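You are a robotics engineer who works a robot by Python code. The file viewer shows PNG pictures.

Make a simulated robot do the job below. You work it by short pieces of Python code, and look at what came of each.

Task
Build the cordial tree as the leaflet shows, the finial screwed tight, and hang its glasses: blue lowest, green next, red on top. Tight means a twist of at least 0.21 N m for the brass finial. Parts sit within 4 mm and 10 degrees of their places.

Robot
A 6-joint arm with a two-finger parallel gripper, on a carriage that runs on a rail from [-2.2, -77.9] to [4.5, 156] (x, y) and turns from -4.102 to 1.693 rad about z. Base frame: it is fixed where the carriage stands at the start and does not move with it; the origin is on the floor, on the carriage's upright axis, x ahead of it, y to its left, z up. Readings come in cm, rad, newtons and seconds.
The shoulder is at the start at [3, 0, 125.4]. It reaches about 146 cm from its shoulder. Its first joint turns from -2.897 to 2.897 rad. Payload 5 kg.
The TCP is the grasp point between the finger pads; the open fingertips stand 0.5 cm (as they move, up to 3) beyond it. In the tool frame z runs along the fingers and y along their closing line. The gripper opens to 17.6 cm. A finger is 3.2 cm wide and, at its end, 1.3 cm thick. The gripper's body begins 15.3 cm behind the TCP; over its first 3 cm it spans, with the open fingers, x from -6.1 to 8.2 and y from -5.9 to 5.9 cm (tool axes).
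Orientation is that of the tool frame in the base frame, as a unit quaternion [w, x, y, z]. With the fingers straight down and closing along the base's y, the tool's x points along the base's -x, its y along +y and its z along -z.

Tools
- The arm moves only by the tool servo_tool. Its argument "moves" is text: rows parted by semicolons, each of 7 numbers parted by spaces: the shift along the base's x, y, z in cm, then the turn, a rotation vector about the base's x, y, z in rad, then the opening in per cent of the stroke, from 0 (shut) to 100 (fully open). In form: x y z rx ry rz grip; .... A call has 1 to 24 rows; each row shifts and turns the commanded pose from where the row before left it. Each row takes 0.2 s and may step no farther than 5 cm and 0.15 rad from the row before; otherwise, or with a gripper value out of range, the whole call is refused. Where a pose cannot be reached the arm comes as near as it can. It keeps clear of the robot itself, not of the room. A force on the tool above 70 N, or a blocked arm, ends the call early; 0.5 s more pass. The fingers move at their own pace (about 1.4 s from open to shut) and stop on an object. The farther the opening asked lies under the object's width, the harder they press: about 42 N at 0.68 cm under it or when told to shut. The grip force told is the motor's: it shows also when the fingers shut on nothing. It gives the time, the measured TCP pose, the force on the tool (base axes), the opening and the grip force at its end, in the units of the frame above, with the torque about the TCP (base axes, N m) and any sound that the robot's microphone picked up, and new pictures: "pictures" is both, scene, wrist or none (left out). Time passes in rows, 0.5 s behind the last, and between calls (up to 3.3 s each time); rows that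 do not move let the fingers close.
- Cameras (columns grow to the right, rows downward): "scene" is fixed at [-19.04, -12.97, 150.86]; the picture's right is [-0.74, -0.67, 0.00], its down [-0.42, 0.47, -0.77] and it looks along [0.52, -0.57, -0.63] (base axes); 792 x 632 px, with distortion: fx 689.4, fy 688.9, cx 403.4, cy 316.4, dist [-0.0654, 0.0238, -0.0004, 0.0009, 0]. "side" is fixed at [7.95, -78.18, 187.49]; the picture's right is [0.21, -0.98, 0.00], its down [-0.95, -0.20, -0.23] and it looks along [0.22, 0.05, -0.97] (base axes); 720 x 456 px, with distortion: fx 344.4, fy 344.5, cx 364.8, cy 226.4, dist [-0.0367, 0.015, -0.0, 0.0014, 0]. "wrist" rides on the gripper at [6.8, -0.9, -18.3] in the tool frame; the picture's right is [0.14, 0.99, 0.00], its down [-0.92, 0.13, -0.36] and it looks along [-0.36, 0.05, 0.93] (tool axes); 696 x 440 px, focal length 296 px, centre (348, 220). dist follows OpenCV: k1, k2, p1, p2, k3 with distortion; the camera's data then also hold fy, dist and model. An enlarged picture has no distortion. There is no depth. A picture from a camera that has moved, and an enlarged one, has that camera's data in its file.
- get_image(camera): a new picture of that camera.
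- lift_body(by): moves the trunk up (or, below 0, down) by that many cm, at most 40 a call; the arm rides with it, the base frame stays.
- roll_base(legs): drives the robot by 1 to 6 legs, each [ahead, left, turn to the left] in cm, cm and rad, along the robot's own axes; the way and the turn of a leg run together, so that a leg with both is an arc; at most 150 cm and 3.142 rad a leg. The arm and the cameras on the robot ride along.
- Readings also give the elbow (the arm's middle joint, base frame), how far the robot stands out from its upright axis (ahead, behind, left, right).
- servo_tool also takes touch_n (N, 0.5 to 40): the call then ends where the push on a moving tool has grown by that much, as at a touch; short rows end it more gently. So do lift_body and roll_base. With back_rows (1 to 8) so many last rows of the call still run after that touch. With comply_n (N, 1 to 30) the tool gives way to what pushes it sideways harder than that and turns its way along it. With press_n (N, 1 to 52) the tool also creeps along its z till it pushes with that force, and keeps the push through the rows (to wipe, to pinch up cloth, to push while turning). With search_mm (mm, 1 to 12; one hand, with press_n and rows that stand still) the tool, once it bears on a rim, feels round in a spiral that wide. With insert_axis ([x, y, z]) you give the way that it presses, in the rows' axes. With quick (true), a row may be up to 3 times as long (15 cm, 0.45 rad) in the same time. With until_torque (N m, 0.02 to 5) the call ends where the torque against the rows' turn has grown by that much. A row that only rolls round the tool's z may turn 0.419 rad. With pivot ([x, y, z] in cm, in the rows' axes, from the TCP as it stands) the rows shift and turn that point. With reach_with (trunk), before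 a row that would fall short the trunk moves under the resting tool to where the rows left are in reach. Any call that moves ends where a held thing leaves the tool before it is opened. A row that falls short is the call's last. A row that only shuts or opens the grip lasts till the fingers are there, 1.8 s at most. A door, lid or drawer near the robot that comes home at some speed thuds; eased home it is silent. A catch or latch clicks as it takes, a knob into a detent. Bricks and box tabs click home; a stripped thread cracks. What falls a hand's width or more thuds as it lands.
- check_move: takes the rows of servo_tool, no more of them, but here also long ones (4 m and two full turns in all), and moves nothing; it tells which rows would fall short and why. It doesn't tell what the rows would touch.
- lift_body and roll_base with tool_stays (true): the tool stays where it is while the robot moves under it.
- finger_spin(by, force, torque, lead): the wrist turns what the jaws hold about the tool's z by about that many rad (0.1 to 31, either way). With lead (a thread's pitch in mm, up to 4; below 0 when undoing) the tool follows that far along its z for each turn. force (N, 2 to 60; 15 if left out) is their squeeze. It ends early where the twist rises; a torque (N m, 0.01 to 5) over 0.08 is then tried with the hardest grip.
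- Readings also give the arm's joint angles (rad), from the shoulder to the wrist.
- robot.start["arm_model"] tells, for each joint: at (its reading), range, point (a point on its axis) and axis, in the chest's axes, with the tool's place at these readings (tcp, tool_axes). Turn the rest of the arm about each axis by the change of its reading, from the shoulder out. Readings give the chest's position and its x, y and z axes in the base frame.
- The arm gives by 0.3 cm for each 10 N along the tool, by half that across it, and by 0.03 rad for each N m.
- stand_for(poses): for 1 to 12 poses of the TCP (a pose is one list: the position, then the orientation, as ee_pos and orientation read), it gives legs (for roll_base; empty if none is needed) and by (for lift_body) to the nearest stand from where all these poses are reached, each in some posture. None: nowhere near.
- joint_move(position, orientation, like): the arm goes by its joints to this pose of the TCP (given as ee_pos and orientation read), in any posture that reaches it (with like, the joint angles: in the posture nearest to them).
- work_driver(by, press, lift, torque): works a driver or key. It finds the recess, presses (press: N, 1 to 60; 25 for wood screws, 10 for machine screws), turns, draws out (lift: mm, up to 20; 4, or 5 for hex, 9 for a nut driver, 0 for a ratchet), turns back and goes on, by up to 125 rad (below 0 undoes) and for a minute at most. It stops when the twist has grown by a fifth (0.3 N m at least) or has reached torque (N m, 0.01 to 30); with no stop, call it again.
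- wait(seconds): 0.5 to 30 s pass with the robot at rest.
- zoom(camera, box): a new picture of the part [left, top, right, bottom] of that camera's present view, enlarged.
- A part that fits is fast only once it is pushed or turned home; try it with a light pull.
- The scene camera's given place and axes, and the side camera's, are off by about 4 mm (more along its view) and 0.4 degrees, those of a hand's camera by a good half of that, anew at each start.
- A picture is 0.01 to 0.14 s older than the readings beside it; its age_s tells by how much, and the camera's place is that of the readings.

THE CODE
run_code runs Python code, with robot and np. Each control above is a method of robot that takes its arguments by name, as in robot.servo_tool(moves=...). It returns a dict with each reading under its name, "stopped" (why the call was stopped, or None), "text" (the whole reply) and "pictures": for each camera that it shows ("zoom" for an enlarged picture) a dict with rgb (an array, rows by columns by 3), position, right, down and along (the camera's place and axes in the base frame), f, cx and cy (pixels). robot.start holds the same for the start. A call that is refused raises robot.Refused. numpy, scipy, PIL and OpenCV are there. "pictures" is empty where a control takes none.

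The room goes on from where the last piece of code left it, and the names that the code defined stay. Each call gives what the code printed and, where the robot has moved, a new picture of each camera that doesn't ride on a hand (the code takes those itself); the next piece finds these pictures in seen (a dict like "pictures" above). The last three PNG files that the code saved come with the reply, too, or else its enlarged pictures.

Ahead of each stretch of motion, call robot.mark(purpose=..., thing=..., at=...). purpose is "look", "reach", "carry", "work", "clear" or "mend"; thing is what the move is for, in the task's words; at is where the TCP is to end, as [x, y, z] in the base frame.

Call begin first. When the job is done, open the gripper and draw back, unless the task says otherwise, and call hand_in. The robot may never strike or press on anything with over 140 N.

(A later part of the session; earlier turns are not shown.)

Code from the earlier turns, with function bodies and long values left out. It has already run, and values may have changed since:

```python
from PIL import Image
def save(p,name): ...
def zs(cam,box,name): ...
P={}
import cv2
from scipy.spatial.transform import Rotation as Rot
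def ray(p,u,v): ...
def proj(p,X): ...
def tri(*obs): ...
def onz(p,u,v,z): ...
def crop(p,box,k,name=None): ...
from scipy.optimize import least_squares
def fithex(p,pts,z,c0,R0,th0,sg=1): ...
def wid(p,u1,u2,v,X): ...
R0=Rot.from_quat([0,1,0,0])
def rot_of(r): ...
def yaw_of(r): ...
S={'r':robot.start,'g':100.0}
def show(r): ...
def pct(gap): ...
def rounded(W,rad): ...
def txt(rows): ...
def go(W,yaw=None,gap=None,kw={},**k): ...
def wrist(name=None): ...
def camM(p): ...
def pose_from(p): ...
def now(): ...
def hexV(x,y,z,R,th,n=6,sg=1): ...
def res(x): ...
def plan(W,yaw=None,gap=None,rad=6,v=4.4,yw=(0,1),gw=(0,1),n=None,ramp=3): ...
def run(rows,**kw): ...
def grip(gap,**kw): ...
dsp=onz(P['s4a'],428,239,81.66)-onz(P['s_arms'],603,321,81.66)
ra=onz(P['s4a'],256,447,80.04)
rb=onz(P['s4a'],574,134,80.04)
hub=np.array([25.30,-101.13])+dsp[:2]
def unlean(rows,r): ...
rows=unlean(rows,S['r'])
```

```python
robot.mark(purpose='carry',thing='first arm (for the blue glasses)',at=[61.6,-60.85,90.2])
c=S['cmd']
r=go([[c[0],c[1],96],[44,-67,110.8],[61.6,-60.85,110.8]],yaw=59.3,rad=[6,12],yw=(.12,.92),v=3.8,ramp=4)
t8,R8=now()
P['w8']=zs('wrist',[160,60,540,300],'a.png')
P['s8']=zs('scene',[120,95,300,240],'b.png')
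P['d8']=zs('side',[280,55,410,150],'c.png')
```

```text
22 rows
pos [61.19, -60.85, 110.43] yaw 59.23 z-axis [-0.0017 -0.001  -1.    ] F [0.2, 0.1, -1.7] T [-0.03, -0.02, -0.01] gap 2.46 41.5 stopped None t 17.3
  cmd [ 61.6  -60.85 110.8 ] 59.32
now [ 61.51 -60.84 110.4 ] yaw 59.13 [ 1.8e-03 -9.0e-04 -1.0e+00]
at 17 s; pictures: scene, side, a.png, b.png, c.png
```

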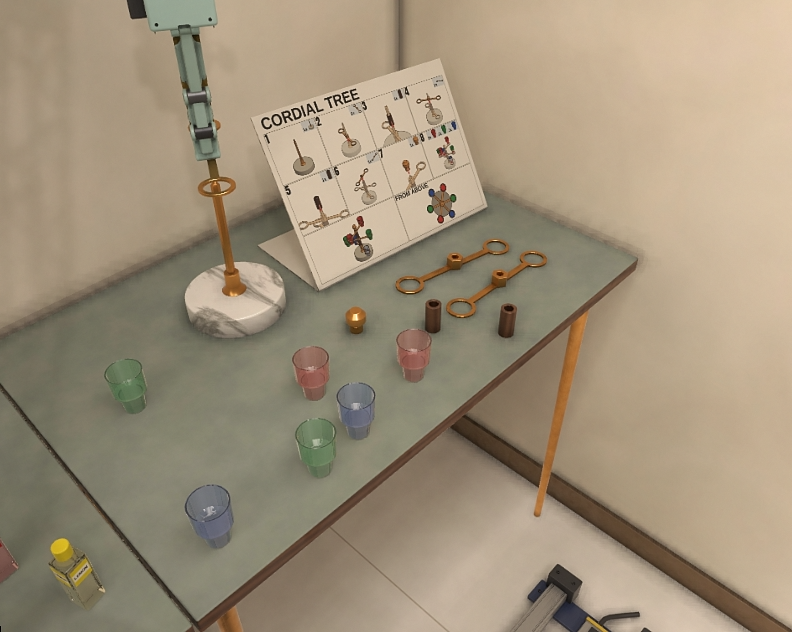

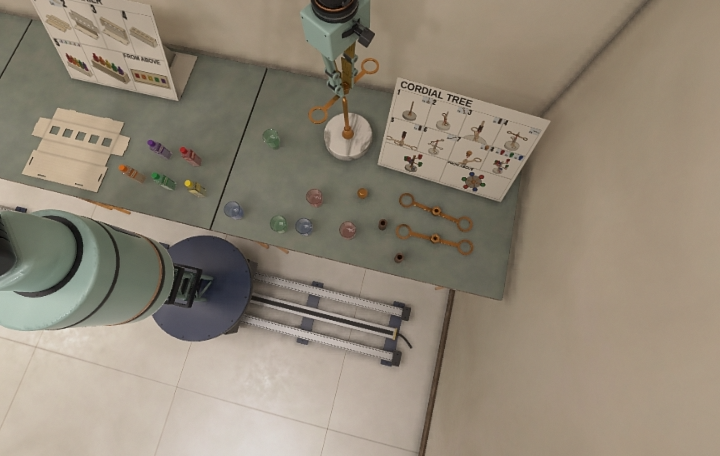

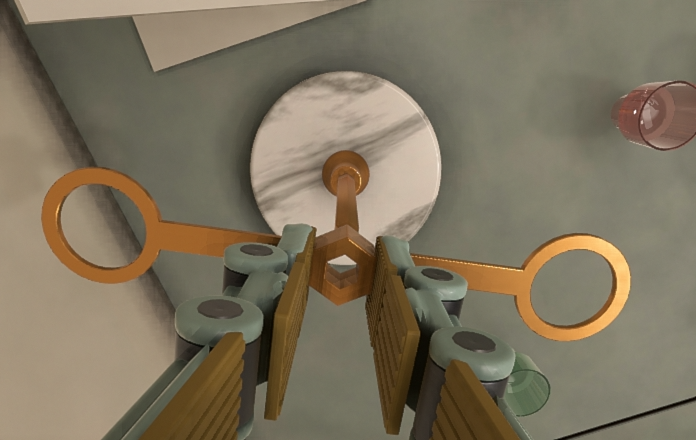

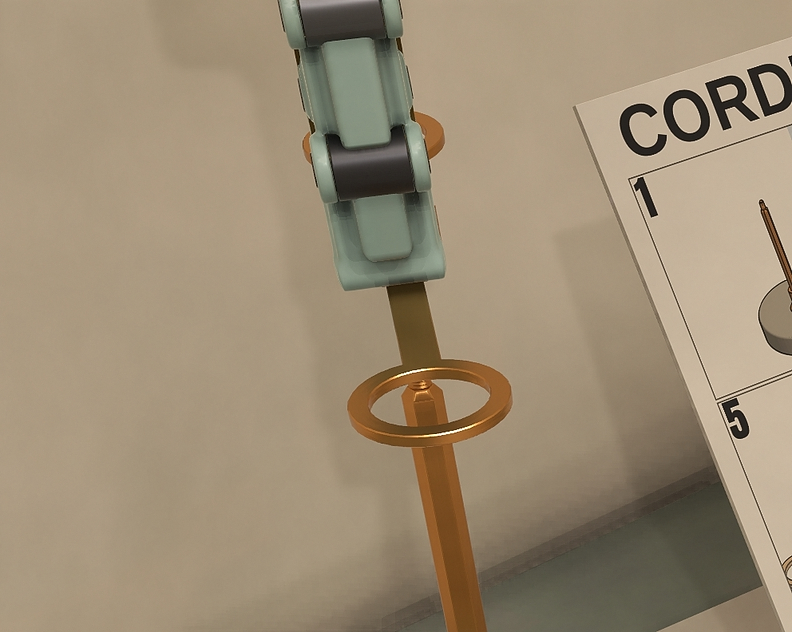

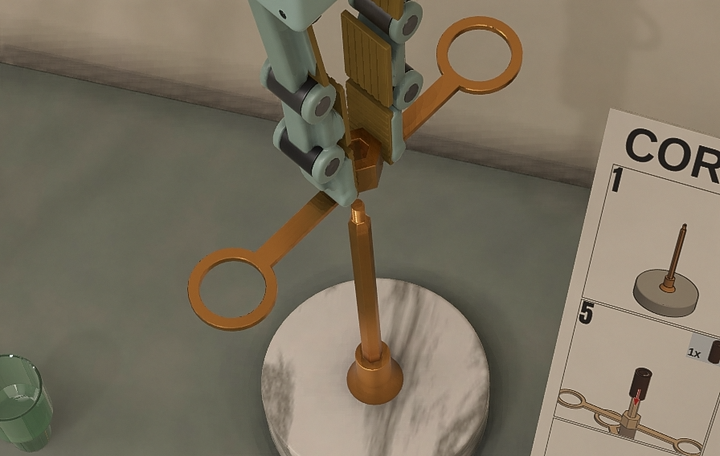

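```python
from scipy.ndimage import map_coordinates,gaussian_filter
from PIL import ImageDraw
def prep(p):
    if 'sm' not in p:
        im=p['rgb'].astype(float);p['sm']=np.stack([gaussian_filter(im[...,k],1.0) for k in range(3)],-1)
    return p['sm']
def edge_search(p,uv,nrm,k):
    im=prep(p);s=np.arange(-k-1,k+1.01,0.5)
    Q=uv[:,None,:]+s[None,:,None]*nrm[:,None,:]
    c=np.stack([map_coordinates(im[...,j],[Q[...,1],Q[...,0]],order=1,mode='nearest') for j in range(3)],-1)
    g=np.linalg.norm(c[:,3:]-c[:,1:-2],axis=-1)[:,:-1];sm=s[2:-2]
    gw=g*np.exp(-0.5*(sm/k)**2)[None]
    i=np.clip(gw.argmax(1),1,len(sm)-2);ar=np.arange(len(i))
    a,b,c_=g[ar,i-1],g[ar,i],g[ar,i+1];den=a-2*b+c_
    off=np.clip(np.where(den<-1e-6,0.5*(a-c_)/np.minimum(den,-1e-6),0),-1,1)
    H,Wd=im.shape[:2];ok=(uv[:,0]>3)&(uv[:,0]<Wd-4)&(uv[:,1]>3)&(uv[:,1]<H-4)&(b>3)
    return sm[i]+0.5*off,ok
def fit_edges(model,x0,pics,ks=(10,6,3,3),prior=None,draw=None,masks=None):
    x=np.array(x0,float)
    for k in ks:
        obs=[];xs=x.copy()
        for j,p in enumerate(pics):
            X,T=model(x,p,xs);uv=proj(p,X);t=proj(p,X+0.01*T)-uv;t/=np.linalg.norm(t,axis=1)[:,None];n=np.stack([-t[:,1],t[:,0]],1)
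            d,ok=edge_search(p,uv,n,k)
            if masks and masks[j] is not None: ok&=masks[j](uv)
            obs.append((uv+d[:,None]*n,n,ok))
        def res(y):
            o=[((proj(p,model(y,p,xs)[0])-q)*n).sum(1)[ok] for p,(q,n,ok) in zip(pics,obs)]
            if prior is not None: o.append((y-np.array(x0))/np.array(prior))
            return np.concatenate(o)
        q=least_squares(res,x,loss='cauchy',f_scale=max(0.7,k/5));x=q.x
    if draw:
        ims=[]
        for p,(qq,n,ok) in zip(pics,obs):
            im=Image.fromarray(p['rgb'].astype('uint8'));dr=ImageDraw.Draw(im)
            for (u,v),o in zip(proj(p,model(x,p,xs)[0]),ok): dr.ellipse([u-.8,v-.8,u+.8,v+.8],fill=(0,255,255) if o else (255,0,0))
            ims.append(im)
        out=Image.new('RGB',(sum(i.width for i in ims),max(i.height for i in ims)));xo=0
        for i in ims: out.paste(i,(xo,0));xo+=i.width
        out.save(draw)
    return x,float(np.median(np.abs(q.fun)))
def circ(c,Rm,r,ang):
    e=np.stack([np.cos(ang),np.sin(ang),0*ang],1);t=np.stack([-np.sin(ang),np.cos(ang),0*ang],1)
    return c+r*e@Rm.T,t@Rm.T,e@Rm.T
def arm_model(x,p,xs):
    # x: hub bottom centre, heading, pitch, roll, Ro, Ri, half span
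    def build(x,sel=None):
        Rm=Rot.from_euler('ZYX',np.radians(x[3:6])).as_matrix();Xs=[];Ts=[];sl=[];j=0
        for sg in (1,-1):
            for r,inner in ((x[6],0),(x[7],1)):
                ang=np.radians(np.arange(-150,151,5) if not inner else np.arange(0,360,6))+(0 if sg>0 else np.pi)
                X,T,E=circ(x[:3]+Rm@[sg*x[8],0,0],Rm,r,ang)
                if sel is None:
                    facing=((np.array(p['position'])-X)*E).sum(1)>0;h=np.where(facing^bool(inner),0,0.4)
                else: h=sel[j]
                j+=1;sl.append(h);Xs.append(X+h[:,None]*Rm[:,2]);Ts.append(T)
        return np.vstack(Xs),np.vstack(Ts),sl
    return build(x,build(xs)[2])[:2]
def post_model(zs_):
    def m(x,p,xs):
        v=np.array(p['position'])[:2]-xs[:2];an=np.radians(59.2+60*np.arange(6));e=np.stack([np.cos(an),np.sin(an)],1)
        i=np.argmax(e@[-v[1],v[0]]);X=[]
        for sg in (1,-1):
            for z in zs_: X.append([*(x[:2]+sg*x[2]*e[i]+x[3:5]*(z-103)/100),z])
        return np.array(X),np.tile([0,0,1.],(len(X),1))
    return m
xp,e=fit_edges(post_model(np.arange(88,102,.25)),[61.83,-61.05,.69,0,0],[P['s_post'],P['d_post']],draw='a.png');print('post',xp.round(3),e)
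xa0,e=fit_edges(arm_model,[25.57,-101.4,79.65,91.2,0,0,2.45,1.75,10.05],[P['s_arms'],P['d_arms']]);print('arm3 at start',xa0.round(3),e)
print(tri((P['s8'],430,398),(P['d8'],233,285)),tri((P['s8'],373,135),(P['d8'],479,53)))
mask_s=lambda uv:~((uv[:,1]<250)&(uv[:,0]>305)&(uv[:,0]<422))
xa,e=fit_edges(arm_model,[61.75,-61.0,106.8,149.2,0,0,2.45,1.75,10.05],[P['s8'],P['d8']],masks=[mask_s,None],draw='b.png');print('arm',xa.round(3),e)
```

```text
post [ 6.1805e+01 -6.1045e+01  6.8900e-01 -5.2800e-01 -3.6000e-02] 0.07811378850938397
arm3 at start [  25.533 -101.434   79.807   90.992   -0.972   -1.088    2.38     1.89
   10.081] 0.3462694851955709
(array([ 53.34, -56.19, 107.22]), [0.09, 0.09]) (array([ 70.6 , -66.37, 107.29]), [0.02, 0.02])
arm [ 61.929 -61.252 106.884 149.627  -0.203  -0.158   2.435   1.853  10.121] 0.39539433374042926
at 17 s; pictures: a.png, b.png
```

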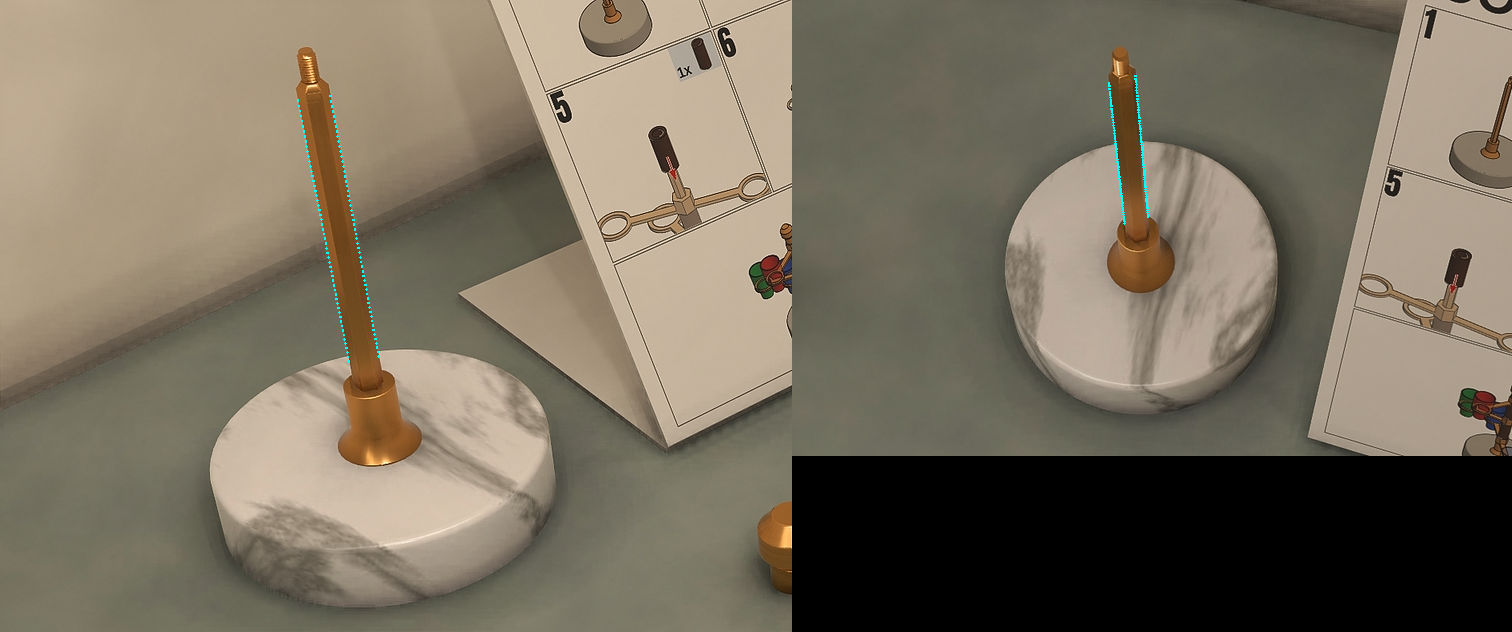

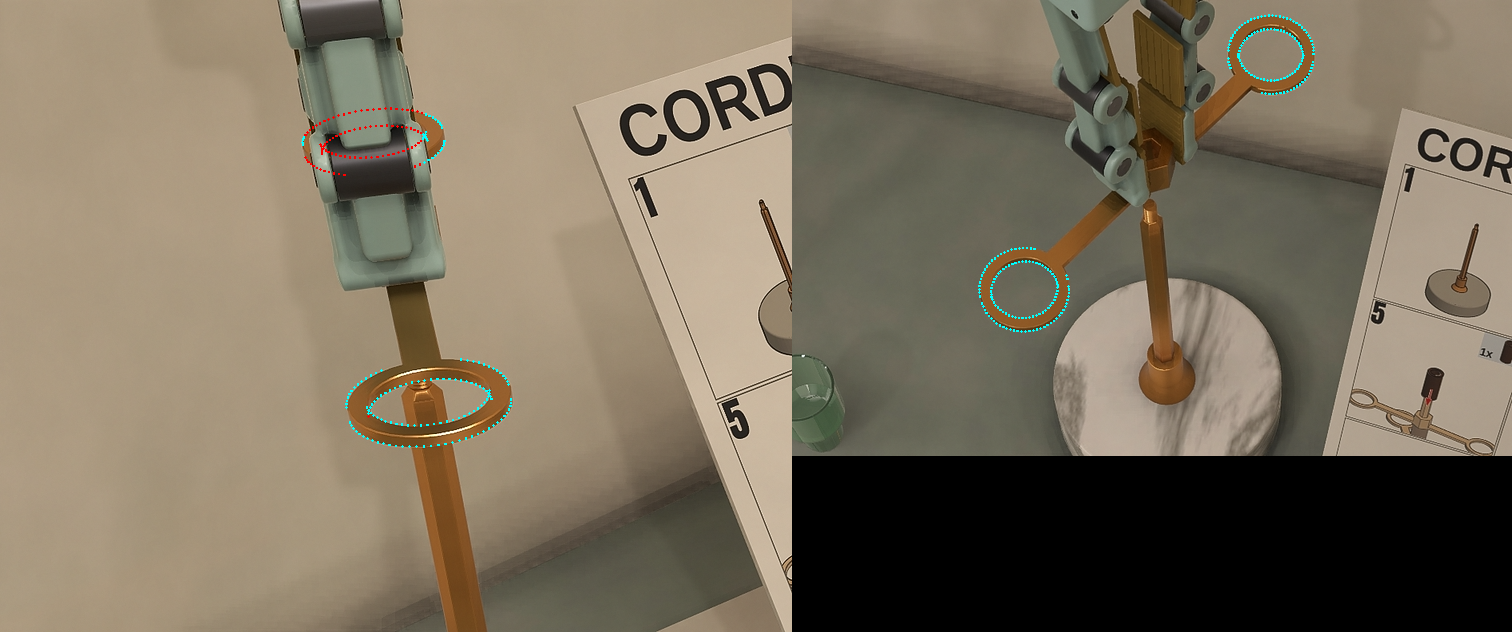

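```python
c=S['cmd']
r=go([c+[-0.145,0.205,-1.6],c+[-0.145,0.205,-3.6]],yaw=58.95,v=0.6,rad=.5,ramp=1,yw=(0,.5),kw={'touch_n':4})
t9,R9=now()
def meas_arm(x0,tag,mask=None,sbox=[120,95,300,240],dbox=[280,55,410,150]):
    ps=zs('scene',sbox,'a.png');pd=zs('side',dbox,'a.png')
    xa,e=fit_edges(arm_model,[*x0,0,0,2.44,1.85,10.1],[ps,pd],masks=[mask,None],draw='a.png',prior=[9,9,9,9,3,3,.02,.02,.02])
    P[tag]=(ps,pd)
    px=xp[:2]+xp[3:5]*(xa[2]-103)/100
    print('arm',xa.round(3).tolist(),round(e,2),'off post',(xa[:2]-px).round(3));return xa
xa=meas_arm([*(np.array([61.929,-61.252,106.884])+t9-t8),149.25],'m9',lambda uv:~((uv[:,1]<330)&(uv[:,0]>325)&(uv[:,0]<432)))
P['w9']=zs('wrist',[290,160,406,248],'b.png')
```

```text
7 rows
pos [61.33, -60.67, 107.55] yaw 58.67 z-axis [ 0.  0. -1.] F [-0.8, -0.1, -1.8] T [0.04, 0.0, 0.0] gap 2.46 41.4 stopped stopped in row 7: the force on the tool changed by as much as was asked; the commanded pose now lies on the row's line, as far along as the tool got t 19.4
  cmd [ 61.33 -60.67 107.55] 58.67
   ["stopped in row 7: the force on the tool changed by as much as was asked; the commanded pose now lies on the row's line, as far along as the tool got"]
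now [ 61.46 -60.73 107.43] yaw 58.64 [-6.e-04  0.e+00 -1.e+00]
arm [62.038, -61.146, 103.988, 149.095, -0.1, -0.324, 2.438, 1.852, 10.113] 0.37 off post [ 0.239 -0.101]
at 19 s; pictures: scene, side, a.png, b.png
```

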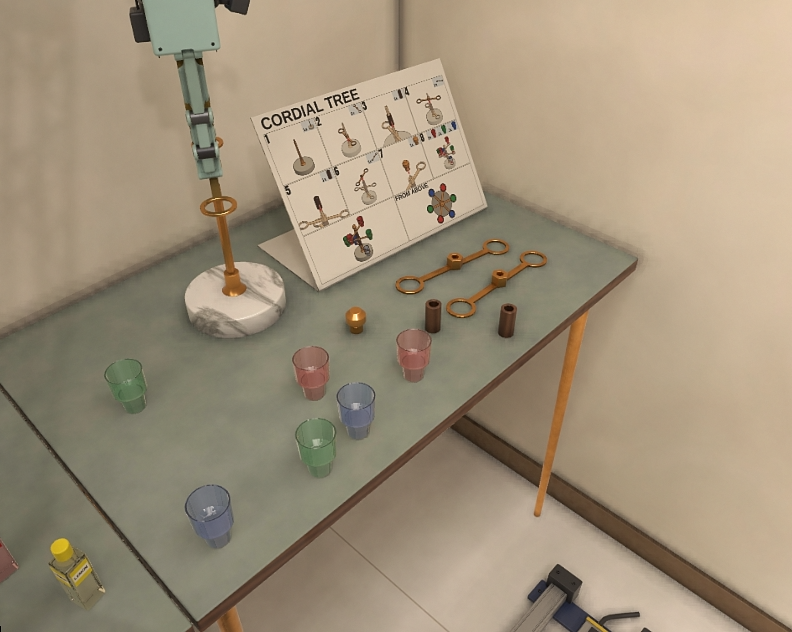

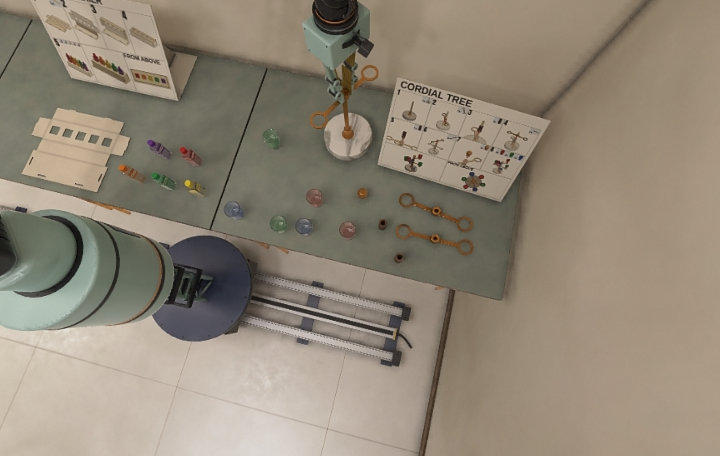

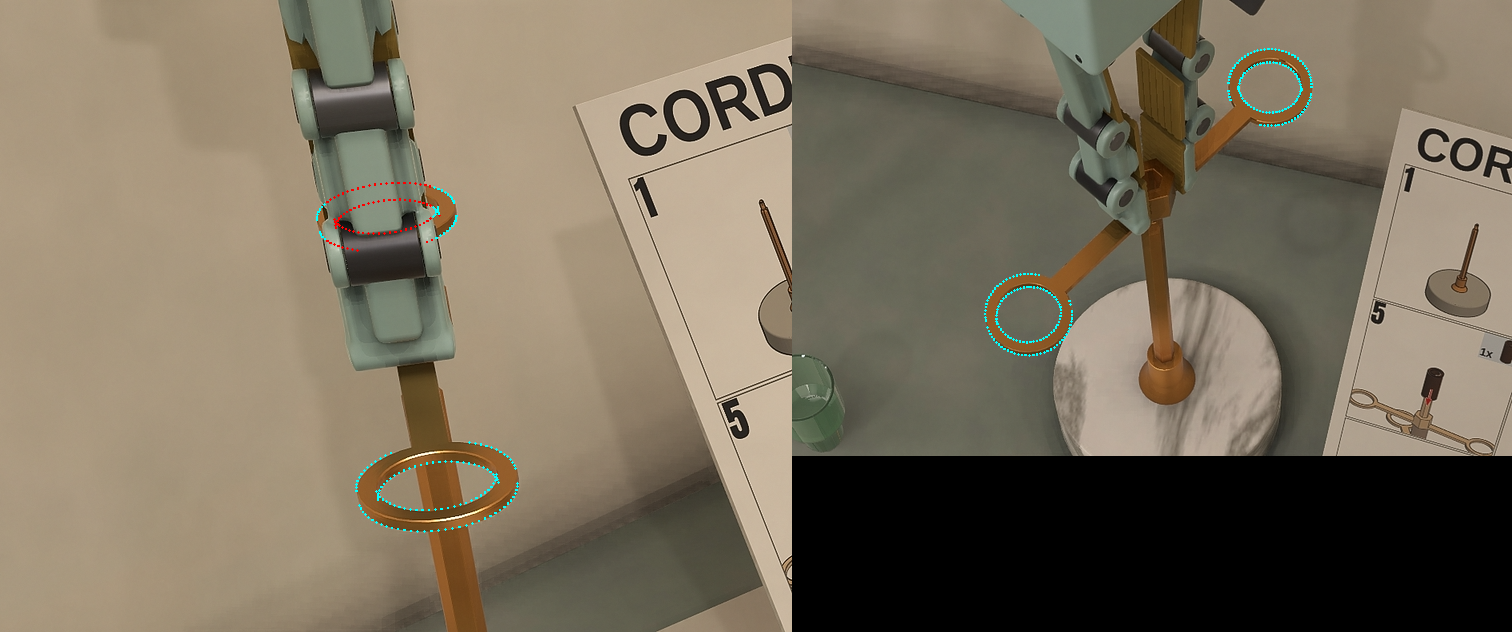

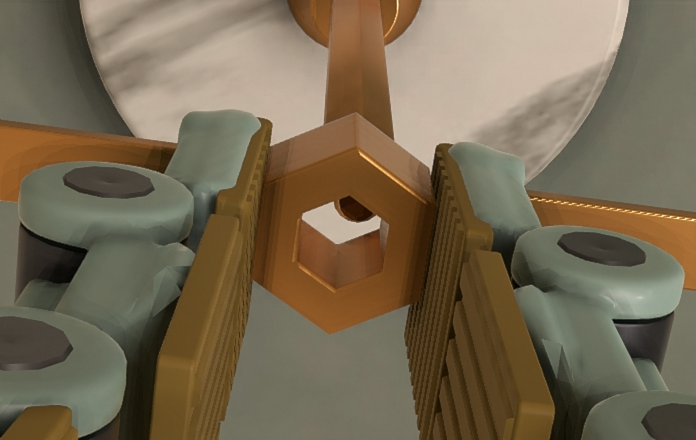

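```python
S['cmd']=np.array([61.455,-60.645,107.5]);S['yaw']=58.95
import re
def run(rows,**kw):
    for i in range(0,len(rows),24):
        ch=np.round(np.array(rows[i:i+24],float),4)
        r=robot.servo_tool(moves=txt(ch),**kw);S['r']=r;S['g']=ch[-1][6]
        if r['stopped']:
            m=re.search(r'row (\d+)',r['stopped']);k=int(m.group(1))-1 if m else len(ch)-1;k=min(k,len(ch)-1);S['g']=ch[k][6]
            if "row's line" in r['stopped']:
                a=S['cmd']+ch[:k,:3].sum(0);d=ch[k,:3];f=(np.array(r['ee_pos'])-a)@d/max(d@d,1e-9)
                S['cmd']=a+f*d;S['yaw']+=np.degrees(ch[:k,5].sum()+np.clip(f,0,1)*ch[k,5])
            else: S['cmd']=np.array(r['ee_pos'],float);S['yaw']=yaw_of(r)
            break
        S['cmd']=S['cmd']+ch[:,:3].sum(0);S['yaw']+=np.degrees(ch[:,5].sum())
    show(r);print('  cmd',S['cmd'].round(2),round(S['yaw'],2))
    extra=[l for l in r['text'].split('\n') if l.split(':')[0] not in ('clock','ee_pos','orientation','force','ft_torque','finger_gap','finger_force','joint angles','elbow','trunk travel left (down, up)','robot x, y, heading','stands out','chest position','chest axes',"joints allow a turn about the tool's z of") and l!=r['stopped']]
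    if extra: print('  ',extra)
    return r
r=run([[-0.18,0.13,0,0,0,0.002,0],[0,0,-0.3,0,0,0,0],[0,0,-0.45,0,0,0,0],[0,0,-0.4,0,0,0,0]],touch_n=4)
t10,R10=now()
xa=meas_arm([61.86,-61.02,103.988+t10[2]-t9[2],149.2],'m10',lambda uv:~((uv[:,1]<360)&(uv[:,0]>325)&(uv[:,0]<440)))
P['w10']=zs('wrist',[290,160,406,248],'b.png')
```

```text
pos [61.14, -60.69, 106.24] yaw 58.67 z-axis [ 0.001  -0.0017 -1.    ] F [0.8, 0.1, -2.1] T [0.03, -0.02, -0.01] gap 2.46 41.8 stopped None t 20.7
  cmd [ 61.28 -60.52 106.35] 59.06
now [ 61.34 -60.58 106.29] yaw 58.66 [ 2.4e-03  2.0e-04 -1.0e+00]
arm [61.91, -61.067, 102.867, 149.097, 0.015, -0.299, 2.436, 1.852, 10.114] 0.38 off post [ 0.105 -0.023]
at 21 s; pictures: scene, side, a.png, b.png
```

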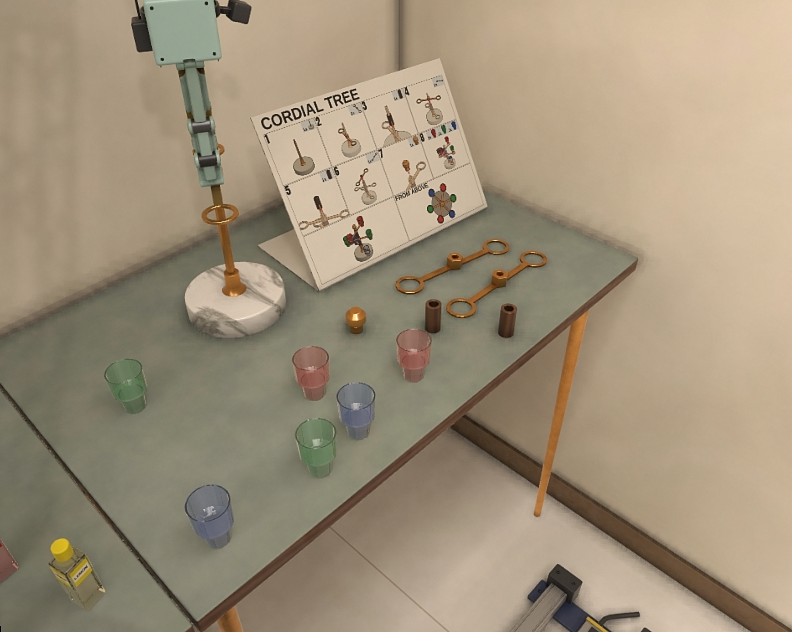

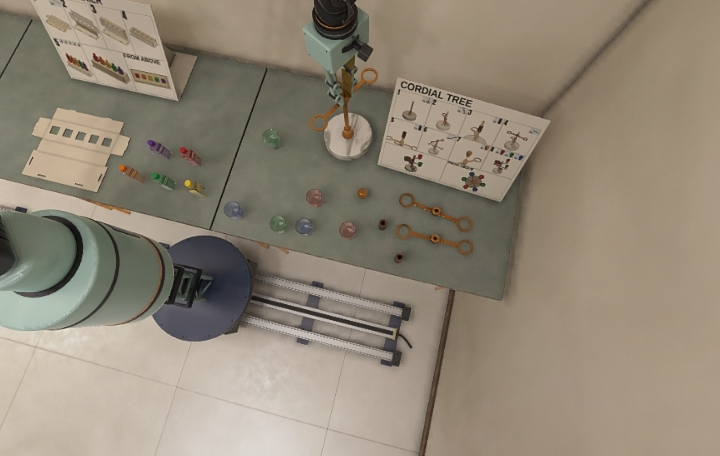

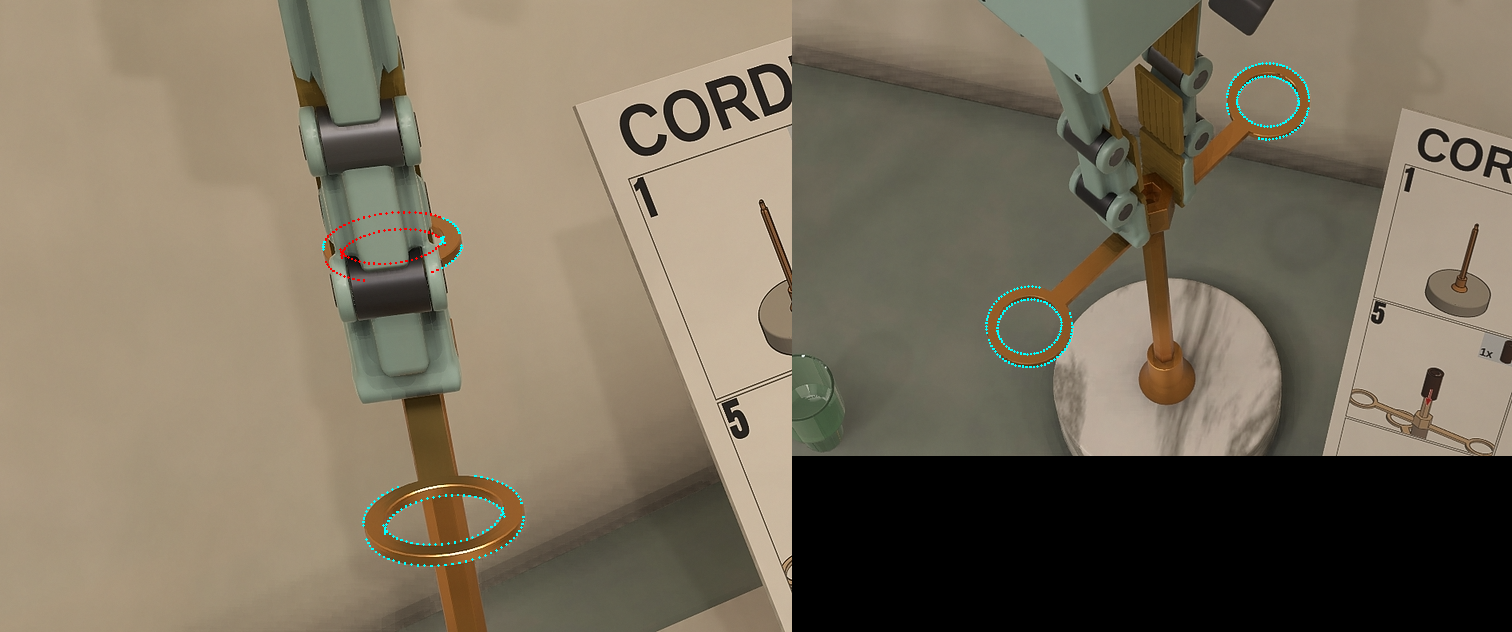

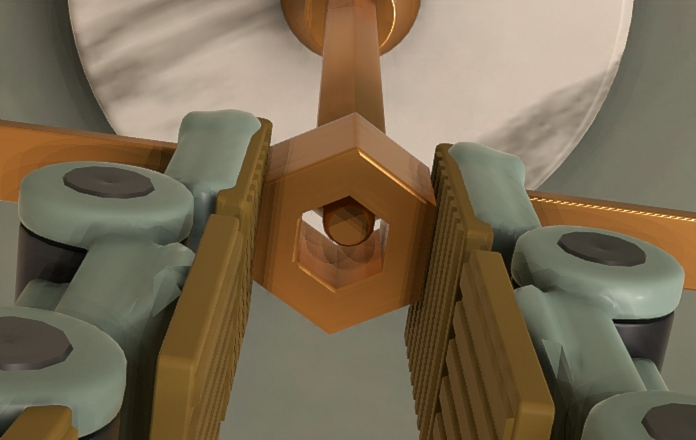

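```python
r=run([[-0.1,0.035,-0.1,0,0,0.001,0]]+[[0,0,-0.3,0,0,0,0]]*3+[[0,0,-0.5,0,0,0,0]]*4+[[0,0,0,0,0,0,0]]*2,touch_n=6)
t11,R11=now()
xa=meas_arm([61.83,-61.04,103.988+t11[2]-t9[2],149.2],'m11',lambda uv:~((uv[:,1]<430)&(uv[:,0]>335)&(uv[:,0]<455)),sbox=[120,115,300,260])
P['w11']=zs('wrist',[290,160,406,248],'b.png')
```

```text
pos [61.02, -60.66, 103.39] yaw 58.57 z-axis [ 2.7e-03 -8.0e-04 -1.0e+00] F [1.4, -2.6, -2.8] T [-0.06, -0.03, -0.01] gap 2.46 41.7 stopped None t 22.8
  cmd [ 61.18 -60.48 103.35] 59.12
   ['mean force: [1.81, -2.3, -2.37]']
now [ 61.32 -60.49 103.21] yaw 58.75 [ 0.0024 -0.0014 -1.    ]
arm [61.836, -61.016, 99.795, 149.142, 0.013, -0.317, 2.435, 1.854, 10.117] 0.46 off post [0.014 0.027]
at 23 s; pictures: scene, side, a.png, b.png
```

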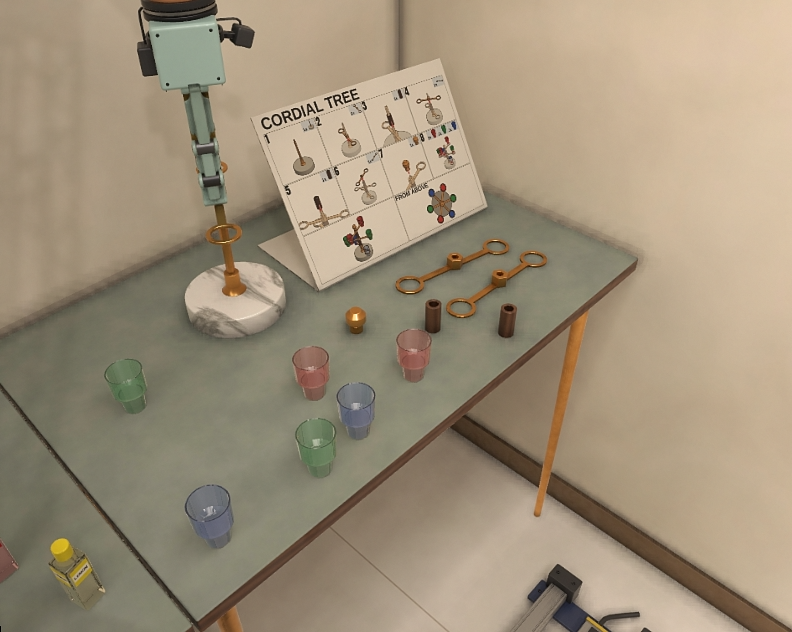

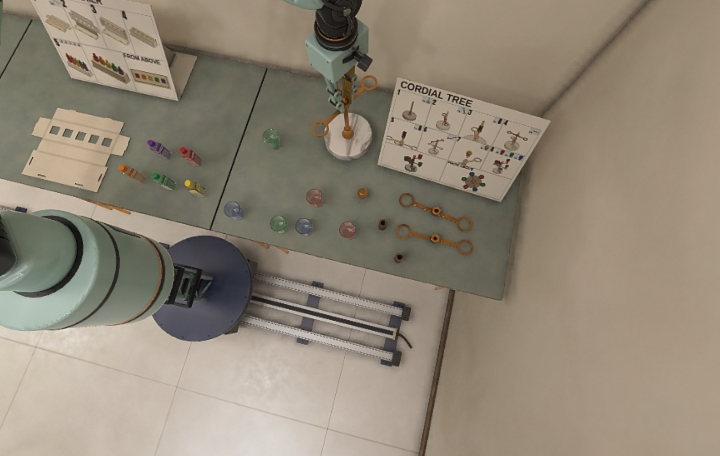

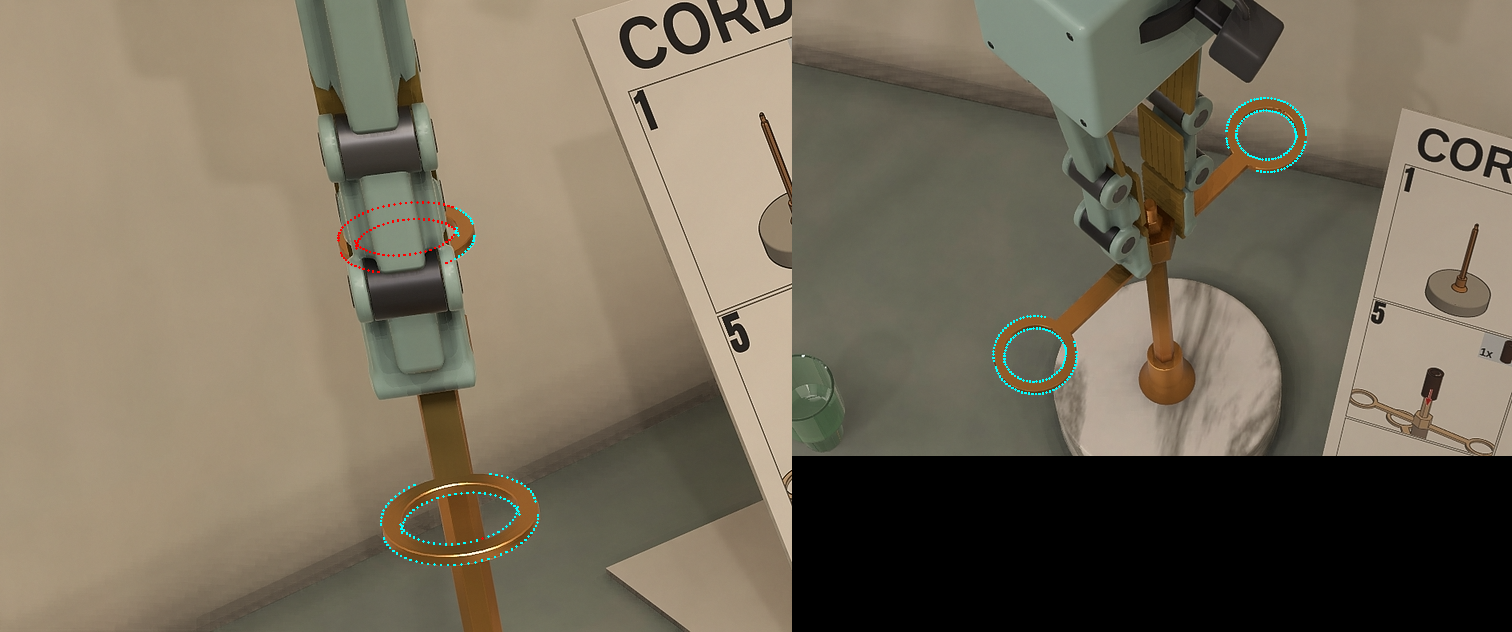

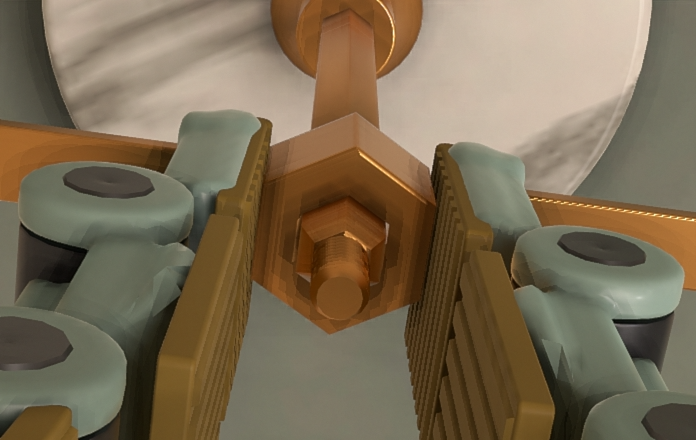

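```python
r=run([[0.04,-0.05,-0.4,0,0,0,0]]+[[0,0,-0.8,0,0,0,0]]*7+[[0,0,0,0,0,0,0]]*2,touch_n=6)
```

```text
pos [61.04, -60.58, 98.7] yaw 58.67 z-axis [-0.001   0.0017 -1.    ] F [-0.3, 1.2, -2.4] T [0.05, 0.06, 0.0] gap 2.46 41.3 stopped stopped in row 8: the force on the tool changed by as much as was asked; the commanded pose now lies on the row's line, as far along as the tool got t 25.6
  cmd [ 61.22 -60.53  98.7 ] 59.12
at 26 s; pictures: scene, side
```

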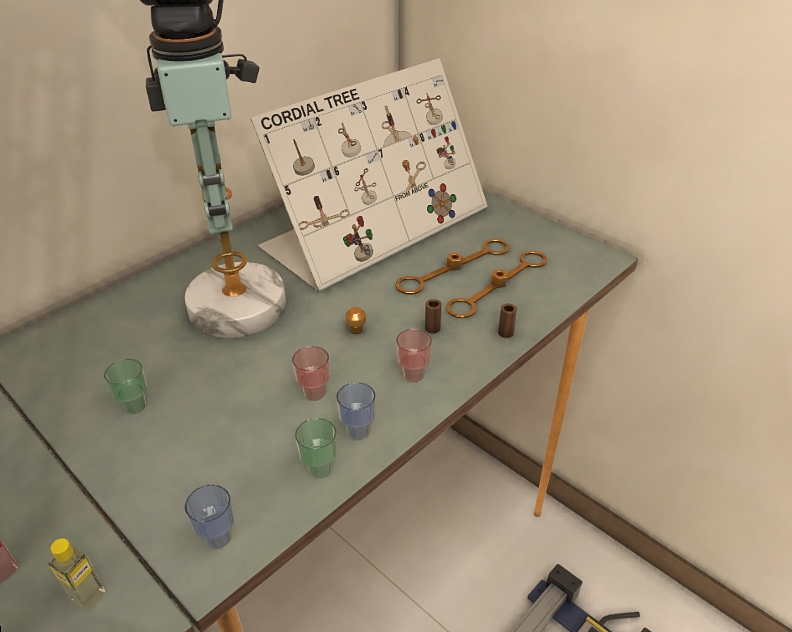

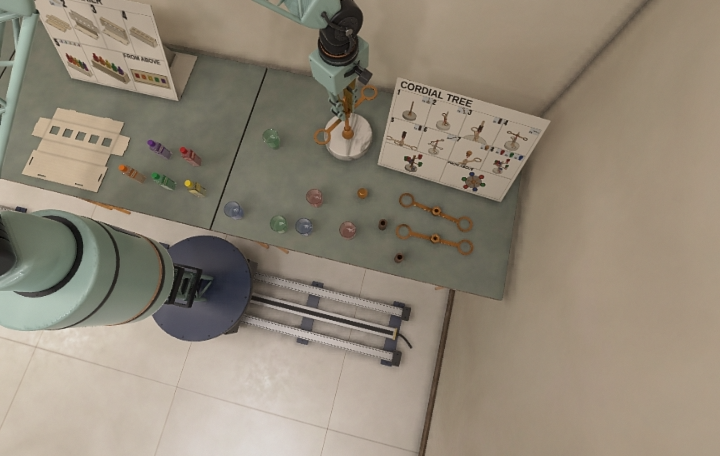

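```python
t12,R12=now()
xa=meas_arm([61.84,-61.04,103.988+t12[2]-t9[2],149.2],'m12',lambda uv:~((uv[:,1]<400)&(uv[:,0]>345)&(uv[:,0]<470)),sbox=[130,150,310,295],dbox=[280,70,410,165])
P['w12']=zs('wrist',[280,160,416,290],'b.png')
def shift(p0,p1,box):
    a=cv2.cvtColor(p0['rgb'].astype('uint8'),cv2.COLOR_RGB2GRAY).astype('float32');b=cv2.cvtColor(p1['rgb'].astype('uint8'),cv2.COLOR_RGB2GRAY).astype('float32')
    l,t,r_,b_=box;T=a[t:b_,l:r_];M=np.array([[1,0,l],[0,1,t]],'float32')
    cc,M=cv2.findTransformECC(T,b,M,cv2.MOTION_TRANSLATION,(3,100,1e-6),None,3);return (M[:,2]-[l,t]).round(2),round(cc,3)
pb=zs('scene',[140,160,340,345],'c.png');print('base shift px',shift(P['s_post'],pb,(205,470,560,612)))
```

```text
now [ 61.37 -60.59  98.63] yaw 58.70 [ 0.0014  0.0037 -1.    ]
arm [61.884, -61.068, 95.03, 149.076, 0.014, -0.482, 2.439, 1.859, 10.117] 0.43 off post [ 0.038 -0.026]
base shift px (array([0.1 , 0.12]), 0.998)
at 26 s; pictures: a.png, b.png, c.png
```

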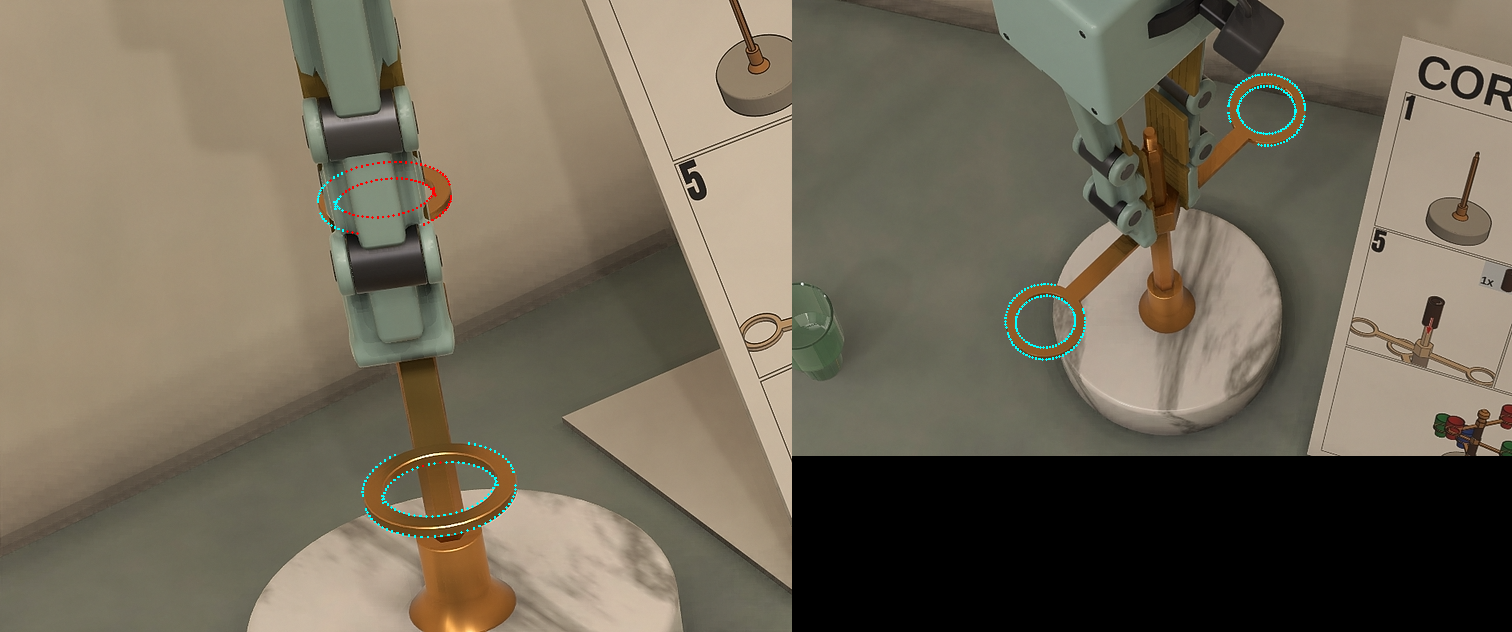

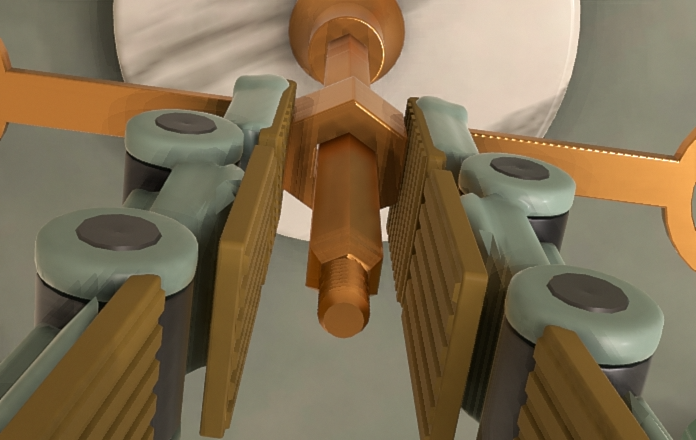

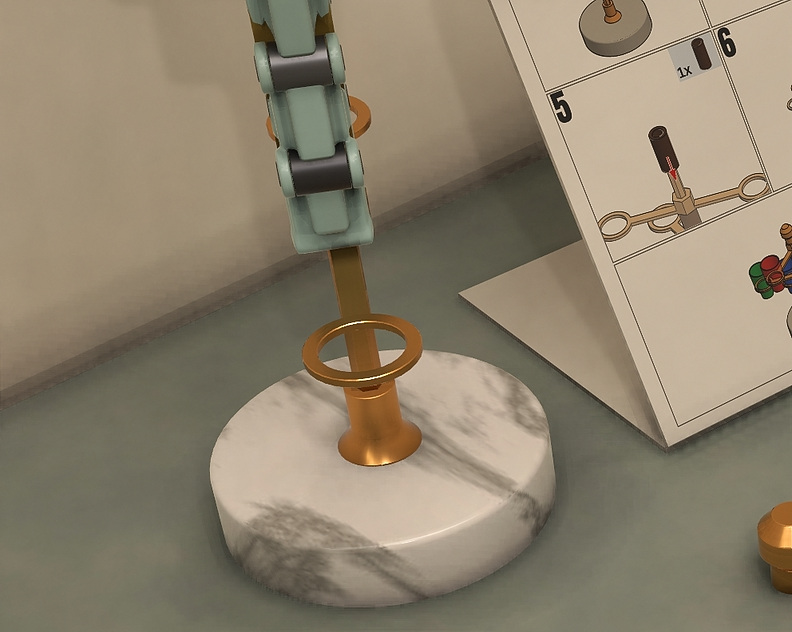

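```python
r=run([[-0.025,0.03,-0.4,0,0,0,0]]+[[0,0,-0.8,0,0,0,0]]*9+[[0,0,-0.4,0,0,0,0]]*2+[[0,0,-0.25,0,0,0,0]]*2+[[0,0,0,0,0,0,0]]*2,touch_n=8)
t13,R13=now()
xa=meas_arm([61.87,-61.04,95.03+t13[2]-t12[2],149.2],'m13',lambda uv:~((uv[:,1]<400)&(uv[:,0]>310)&(uv[:,0]<430)),sbox=[140,195,320,340],dbox=[280,70,410,165])
```

```text
pos [61.15, -60.56, 90.38] yaw 58.67 z-axis [-2.7e-03  8.0e-04 -1.0e+00] F [0.2, 1.1, -2.5] T [0.04, -0.01, -0.01] gap 2.46 41.8 stopped stopped in row 14: the force on the tool changed by as much as was asked; the commanded pose now lies on the row's line, as far along as the tool got t 30.0
  cmd [ 61.19 -60.5   90.38] 59.12
now [ 61.36 -60.5   90.27] yaw 58.63 [ 0.0014  0.001  -1.    ]
arm [61.928, -61.066, 86.643, 149.072, 0.043, -0.23, 2.434, 1.859, 10.117] 0.43 off post [ 0.037 -0.028]
at 30 s; pictures: scene, side, a.png
```

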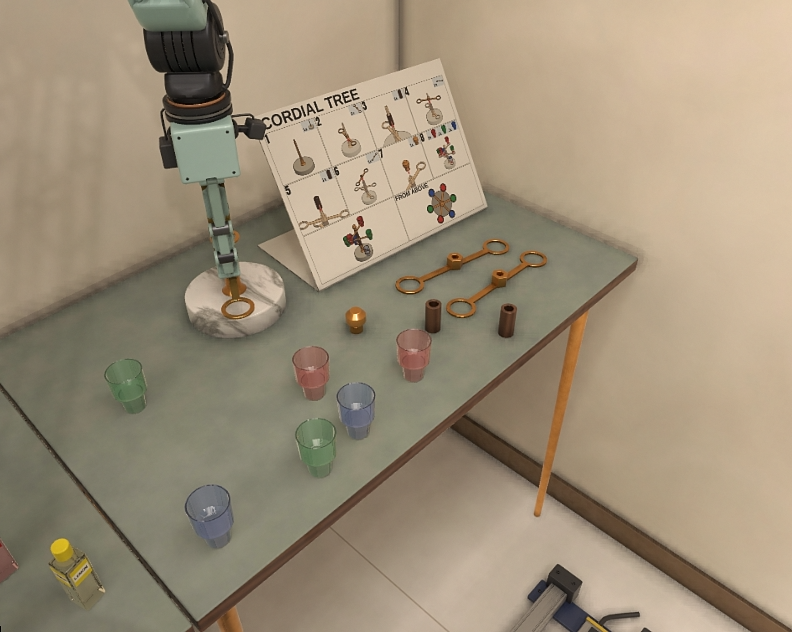

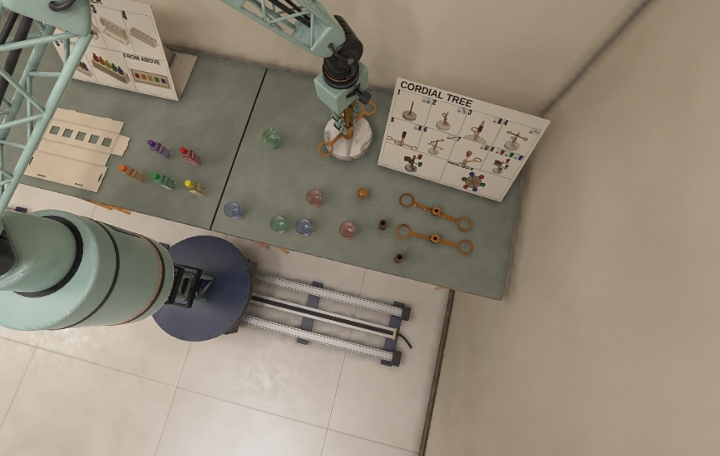

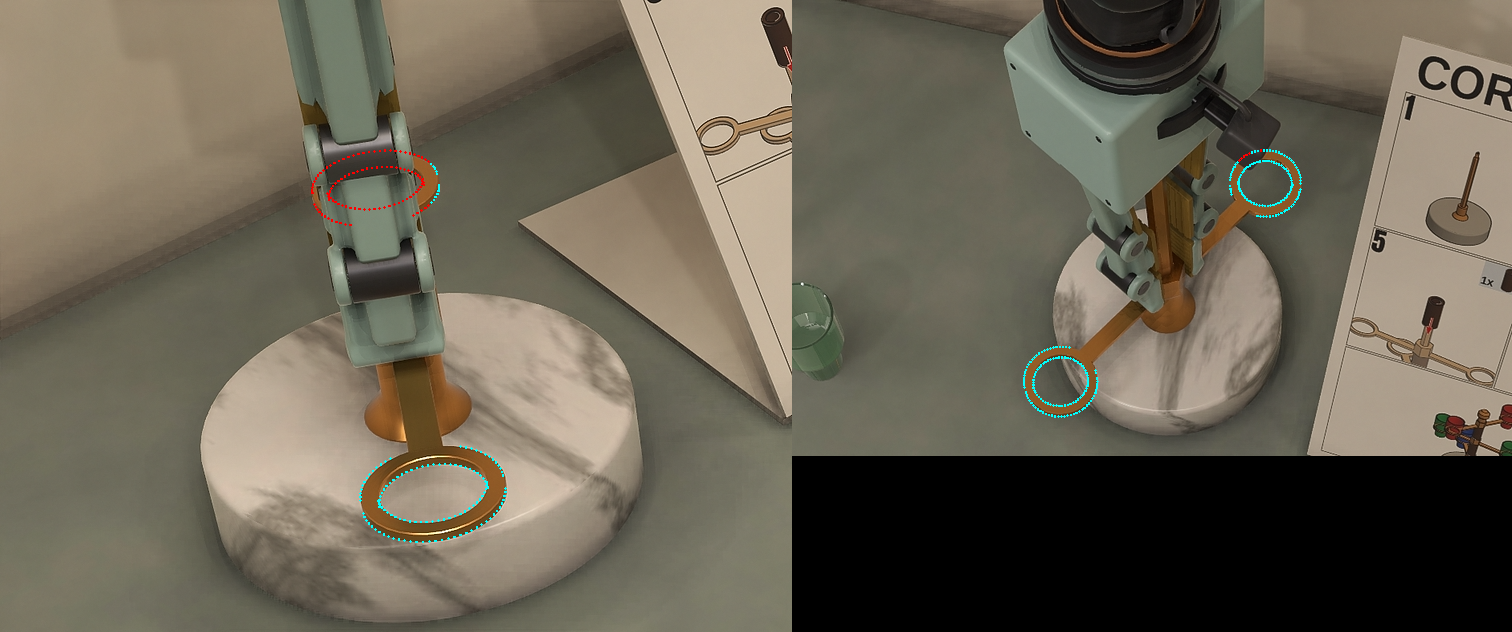

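```python
c=S['cmd'].copy()
robot.mark(purpose='clear',thing='first arm (for the blue glasses)',at=[c[0],c[1],108])
r=run([[0,0,0,0,0,0,pct(4.6)]])
robot.mark(purpose='reach',thing='first spacer',at=[33.6,-78.15,85.0])
r=go([[c[0],c[1],111],[33.6,-78.15,103],[33.6,-78.15,90.5]],yaw=-5,rad=[5,11],yw=(.33,.88),v=4.2)
t14,R14=now()
P['w14']=zs('wrist',[260,130,434,240],'a.png')
xa=meas_arm([61.9,-61.04,86.55,149.1],'m14',None,sbox=[140,195,320,340],dbox=[280,70,410,165])
save(P['w14'],'b.png')
```

```text
pos [61.15, -60.56, 90.4] yaw 58.67 z-axis [-2.7e-03  8.0e-04 -1.0e+00] F [0.1, 0.1, 0.7] T [-0.03, 0.01, 0.03] gap 4.5 0.0 stopped None t 30.7
  cmd [ 61.19 -60.5   90.38] 59.12
   ['mean force: [-0.1, -0.25, -0.5]']
18 rows
pos [33.41, -78.19, 90.71] yaw -5.27 z-axis [-4.e-03  2.e-04 -1.e+00] F [0.7, 0.2, -0.1] T [-0.01, 0.02, 0.02] gap 4.55 0.0 stopped None t 34.7
  cmd [ 33.6  -78.15  90.5 ] -5.0
now [ 33.62 -78.2   90.73] yaw -5.31 [ 3.0e-04  1.2e-03 -1.0e+00]
arm [61.971, -61.091, 86.55, 149.126, -0.008, -0.136, 2.432, 1.862, 10.098] 0.31 off post [ 0.08  -0.053]
at 35 s; pictures: scene, side, a.png, b.png
```

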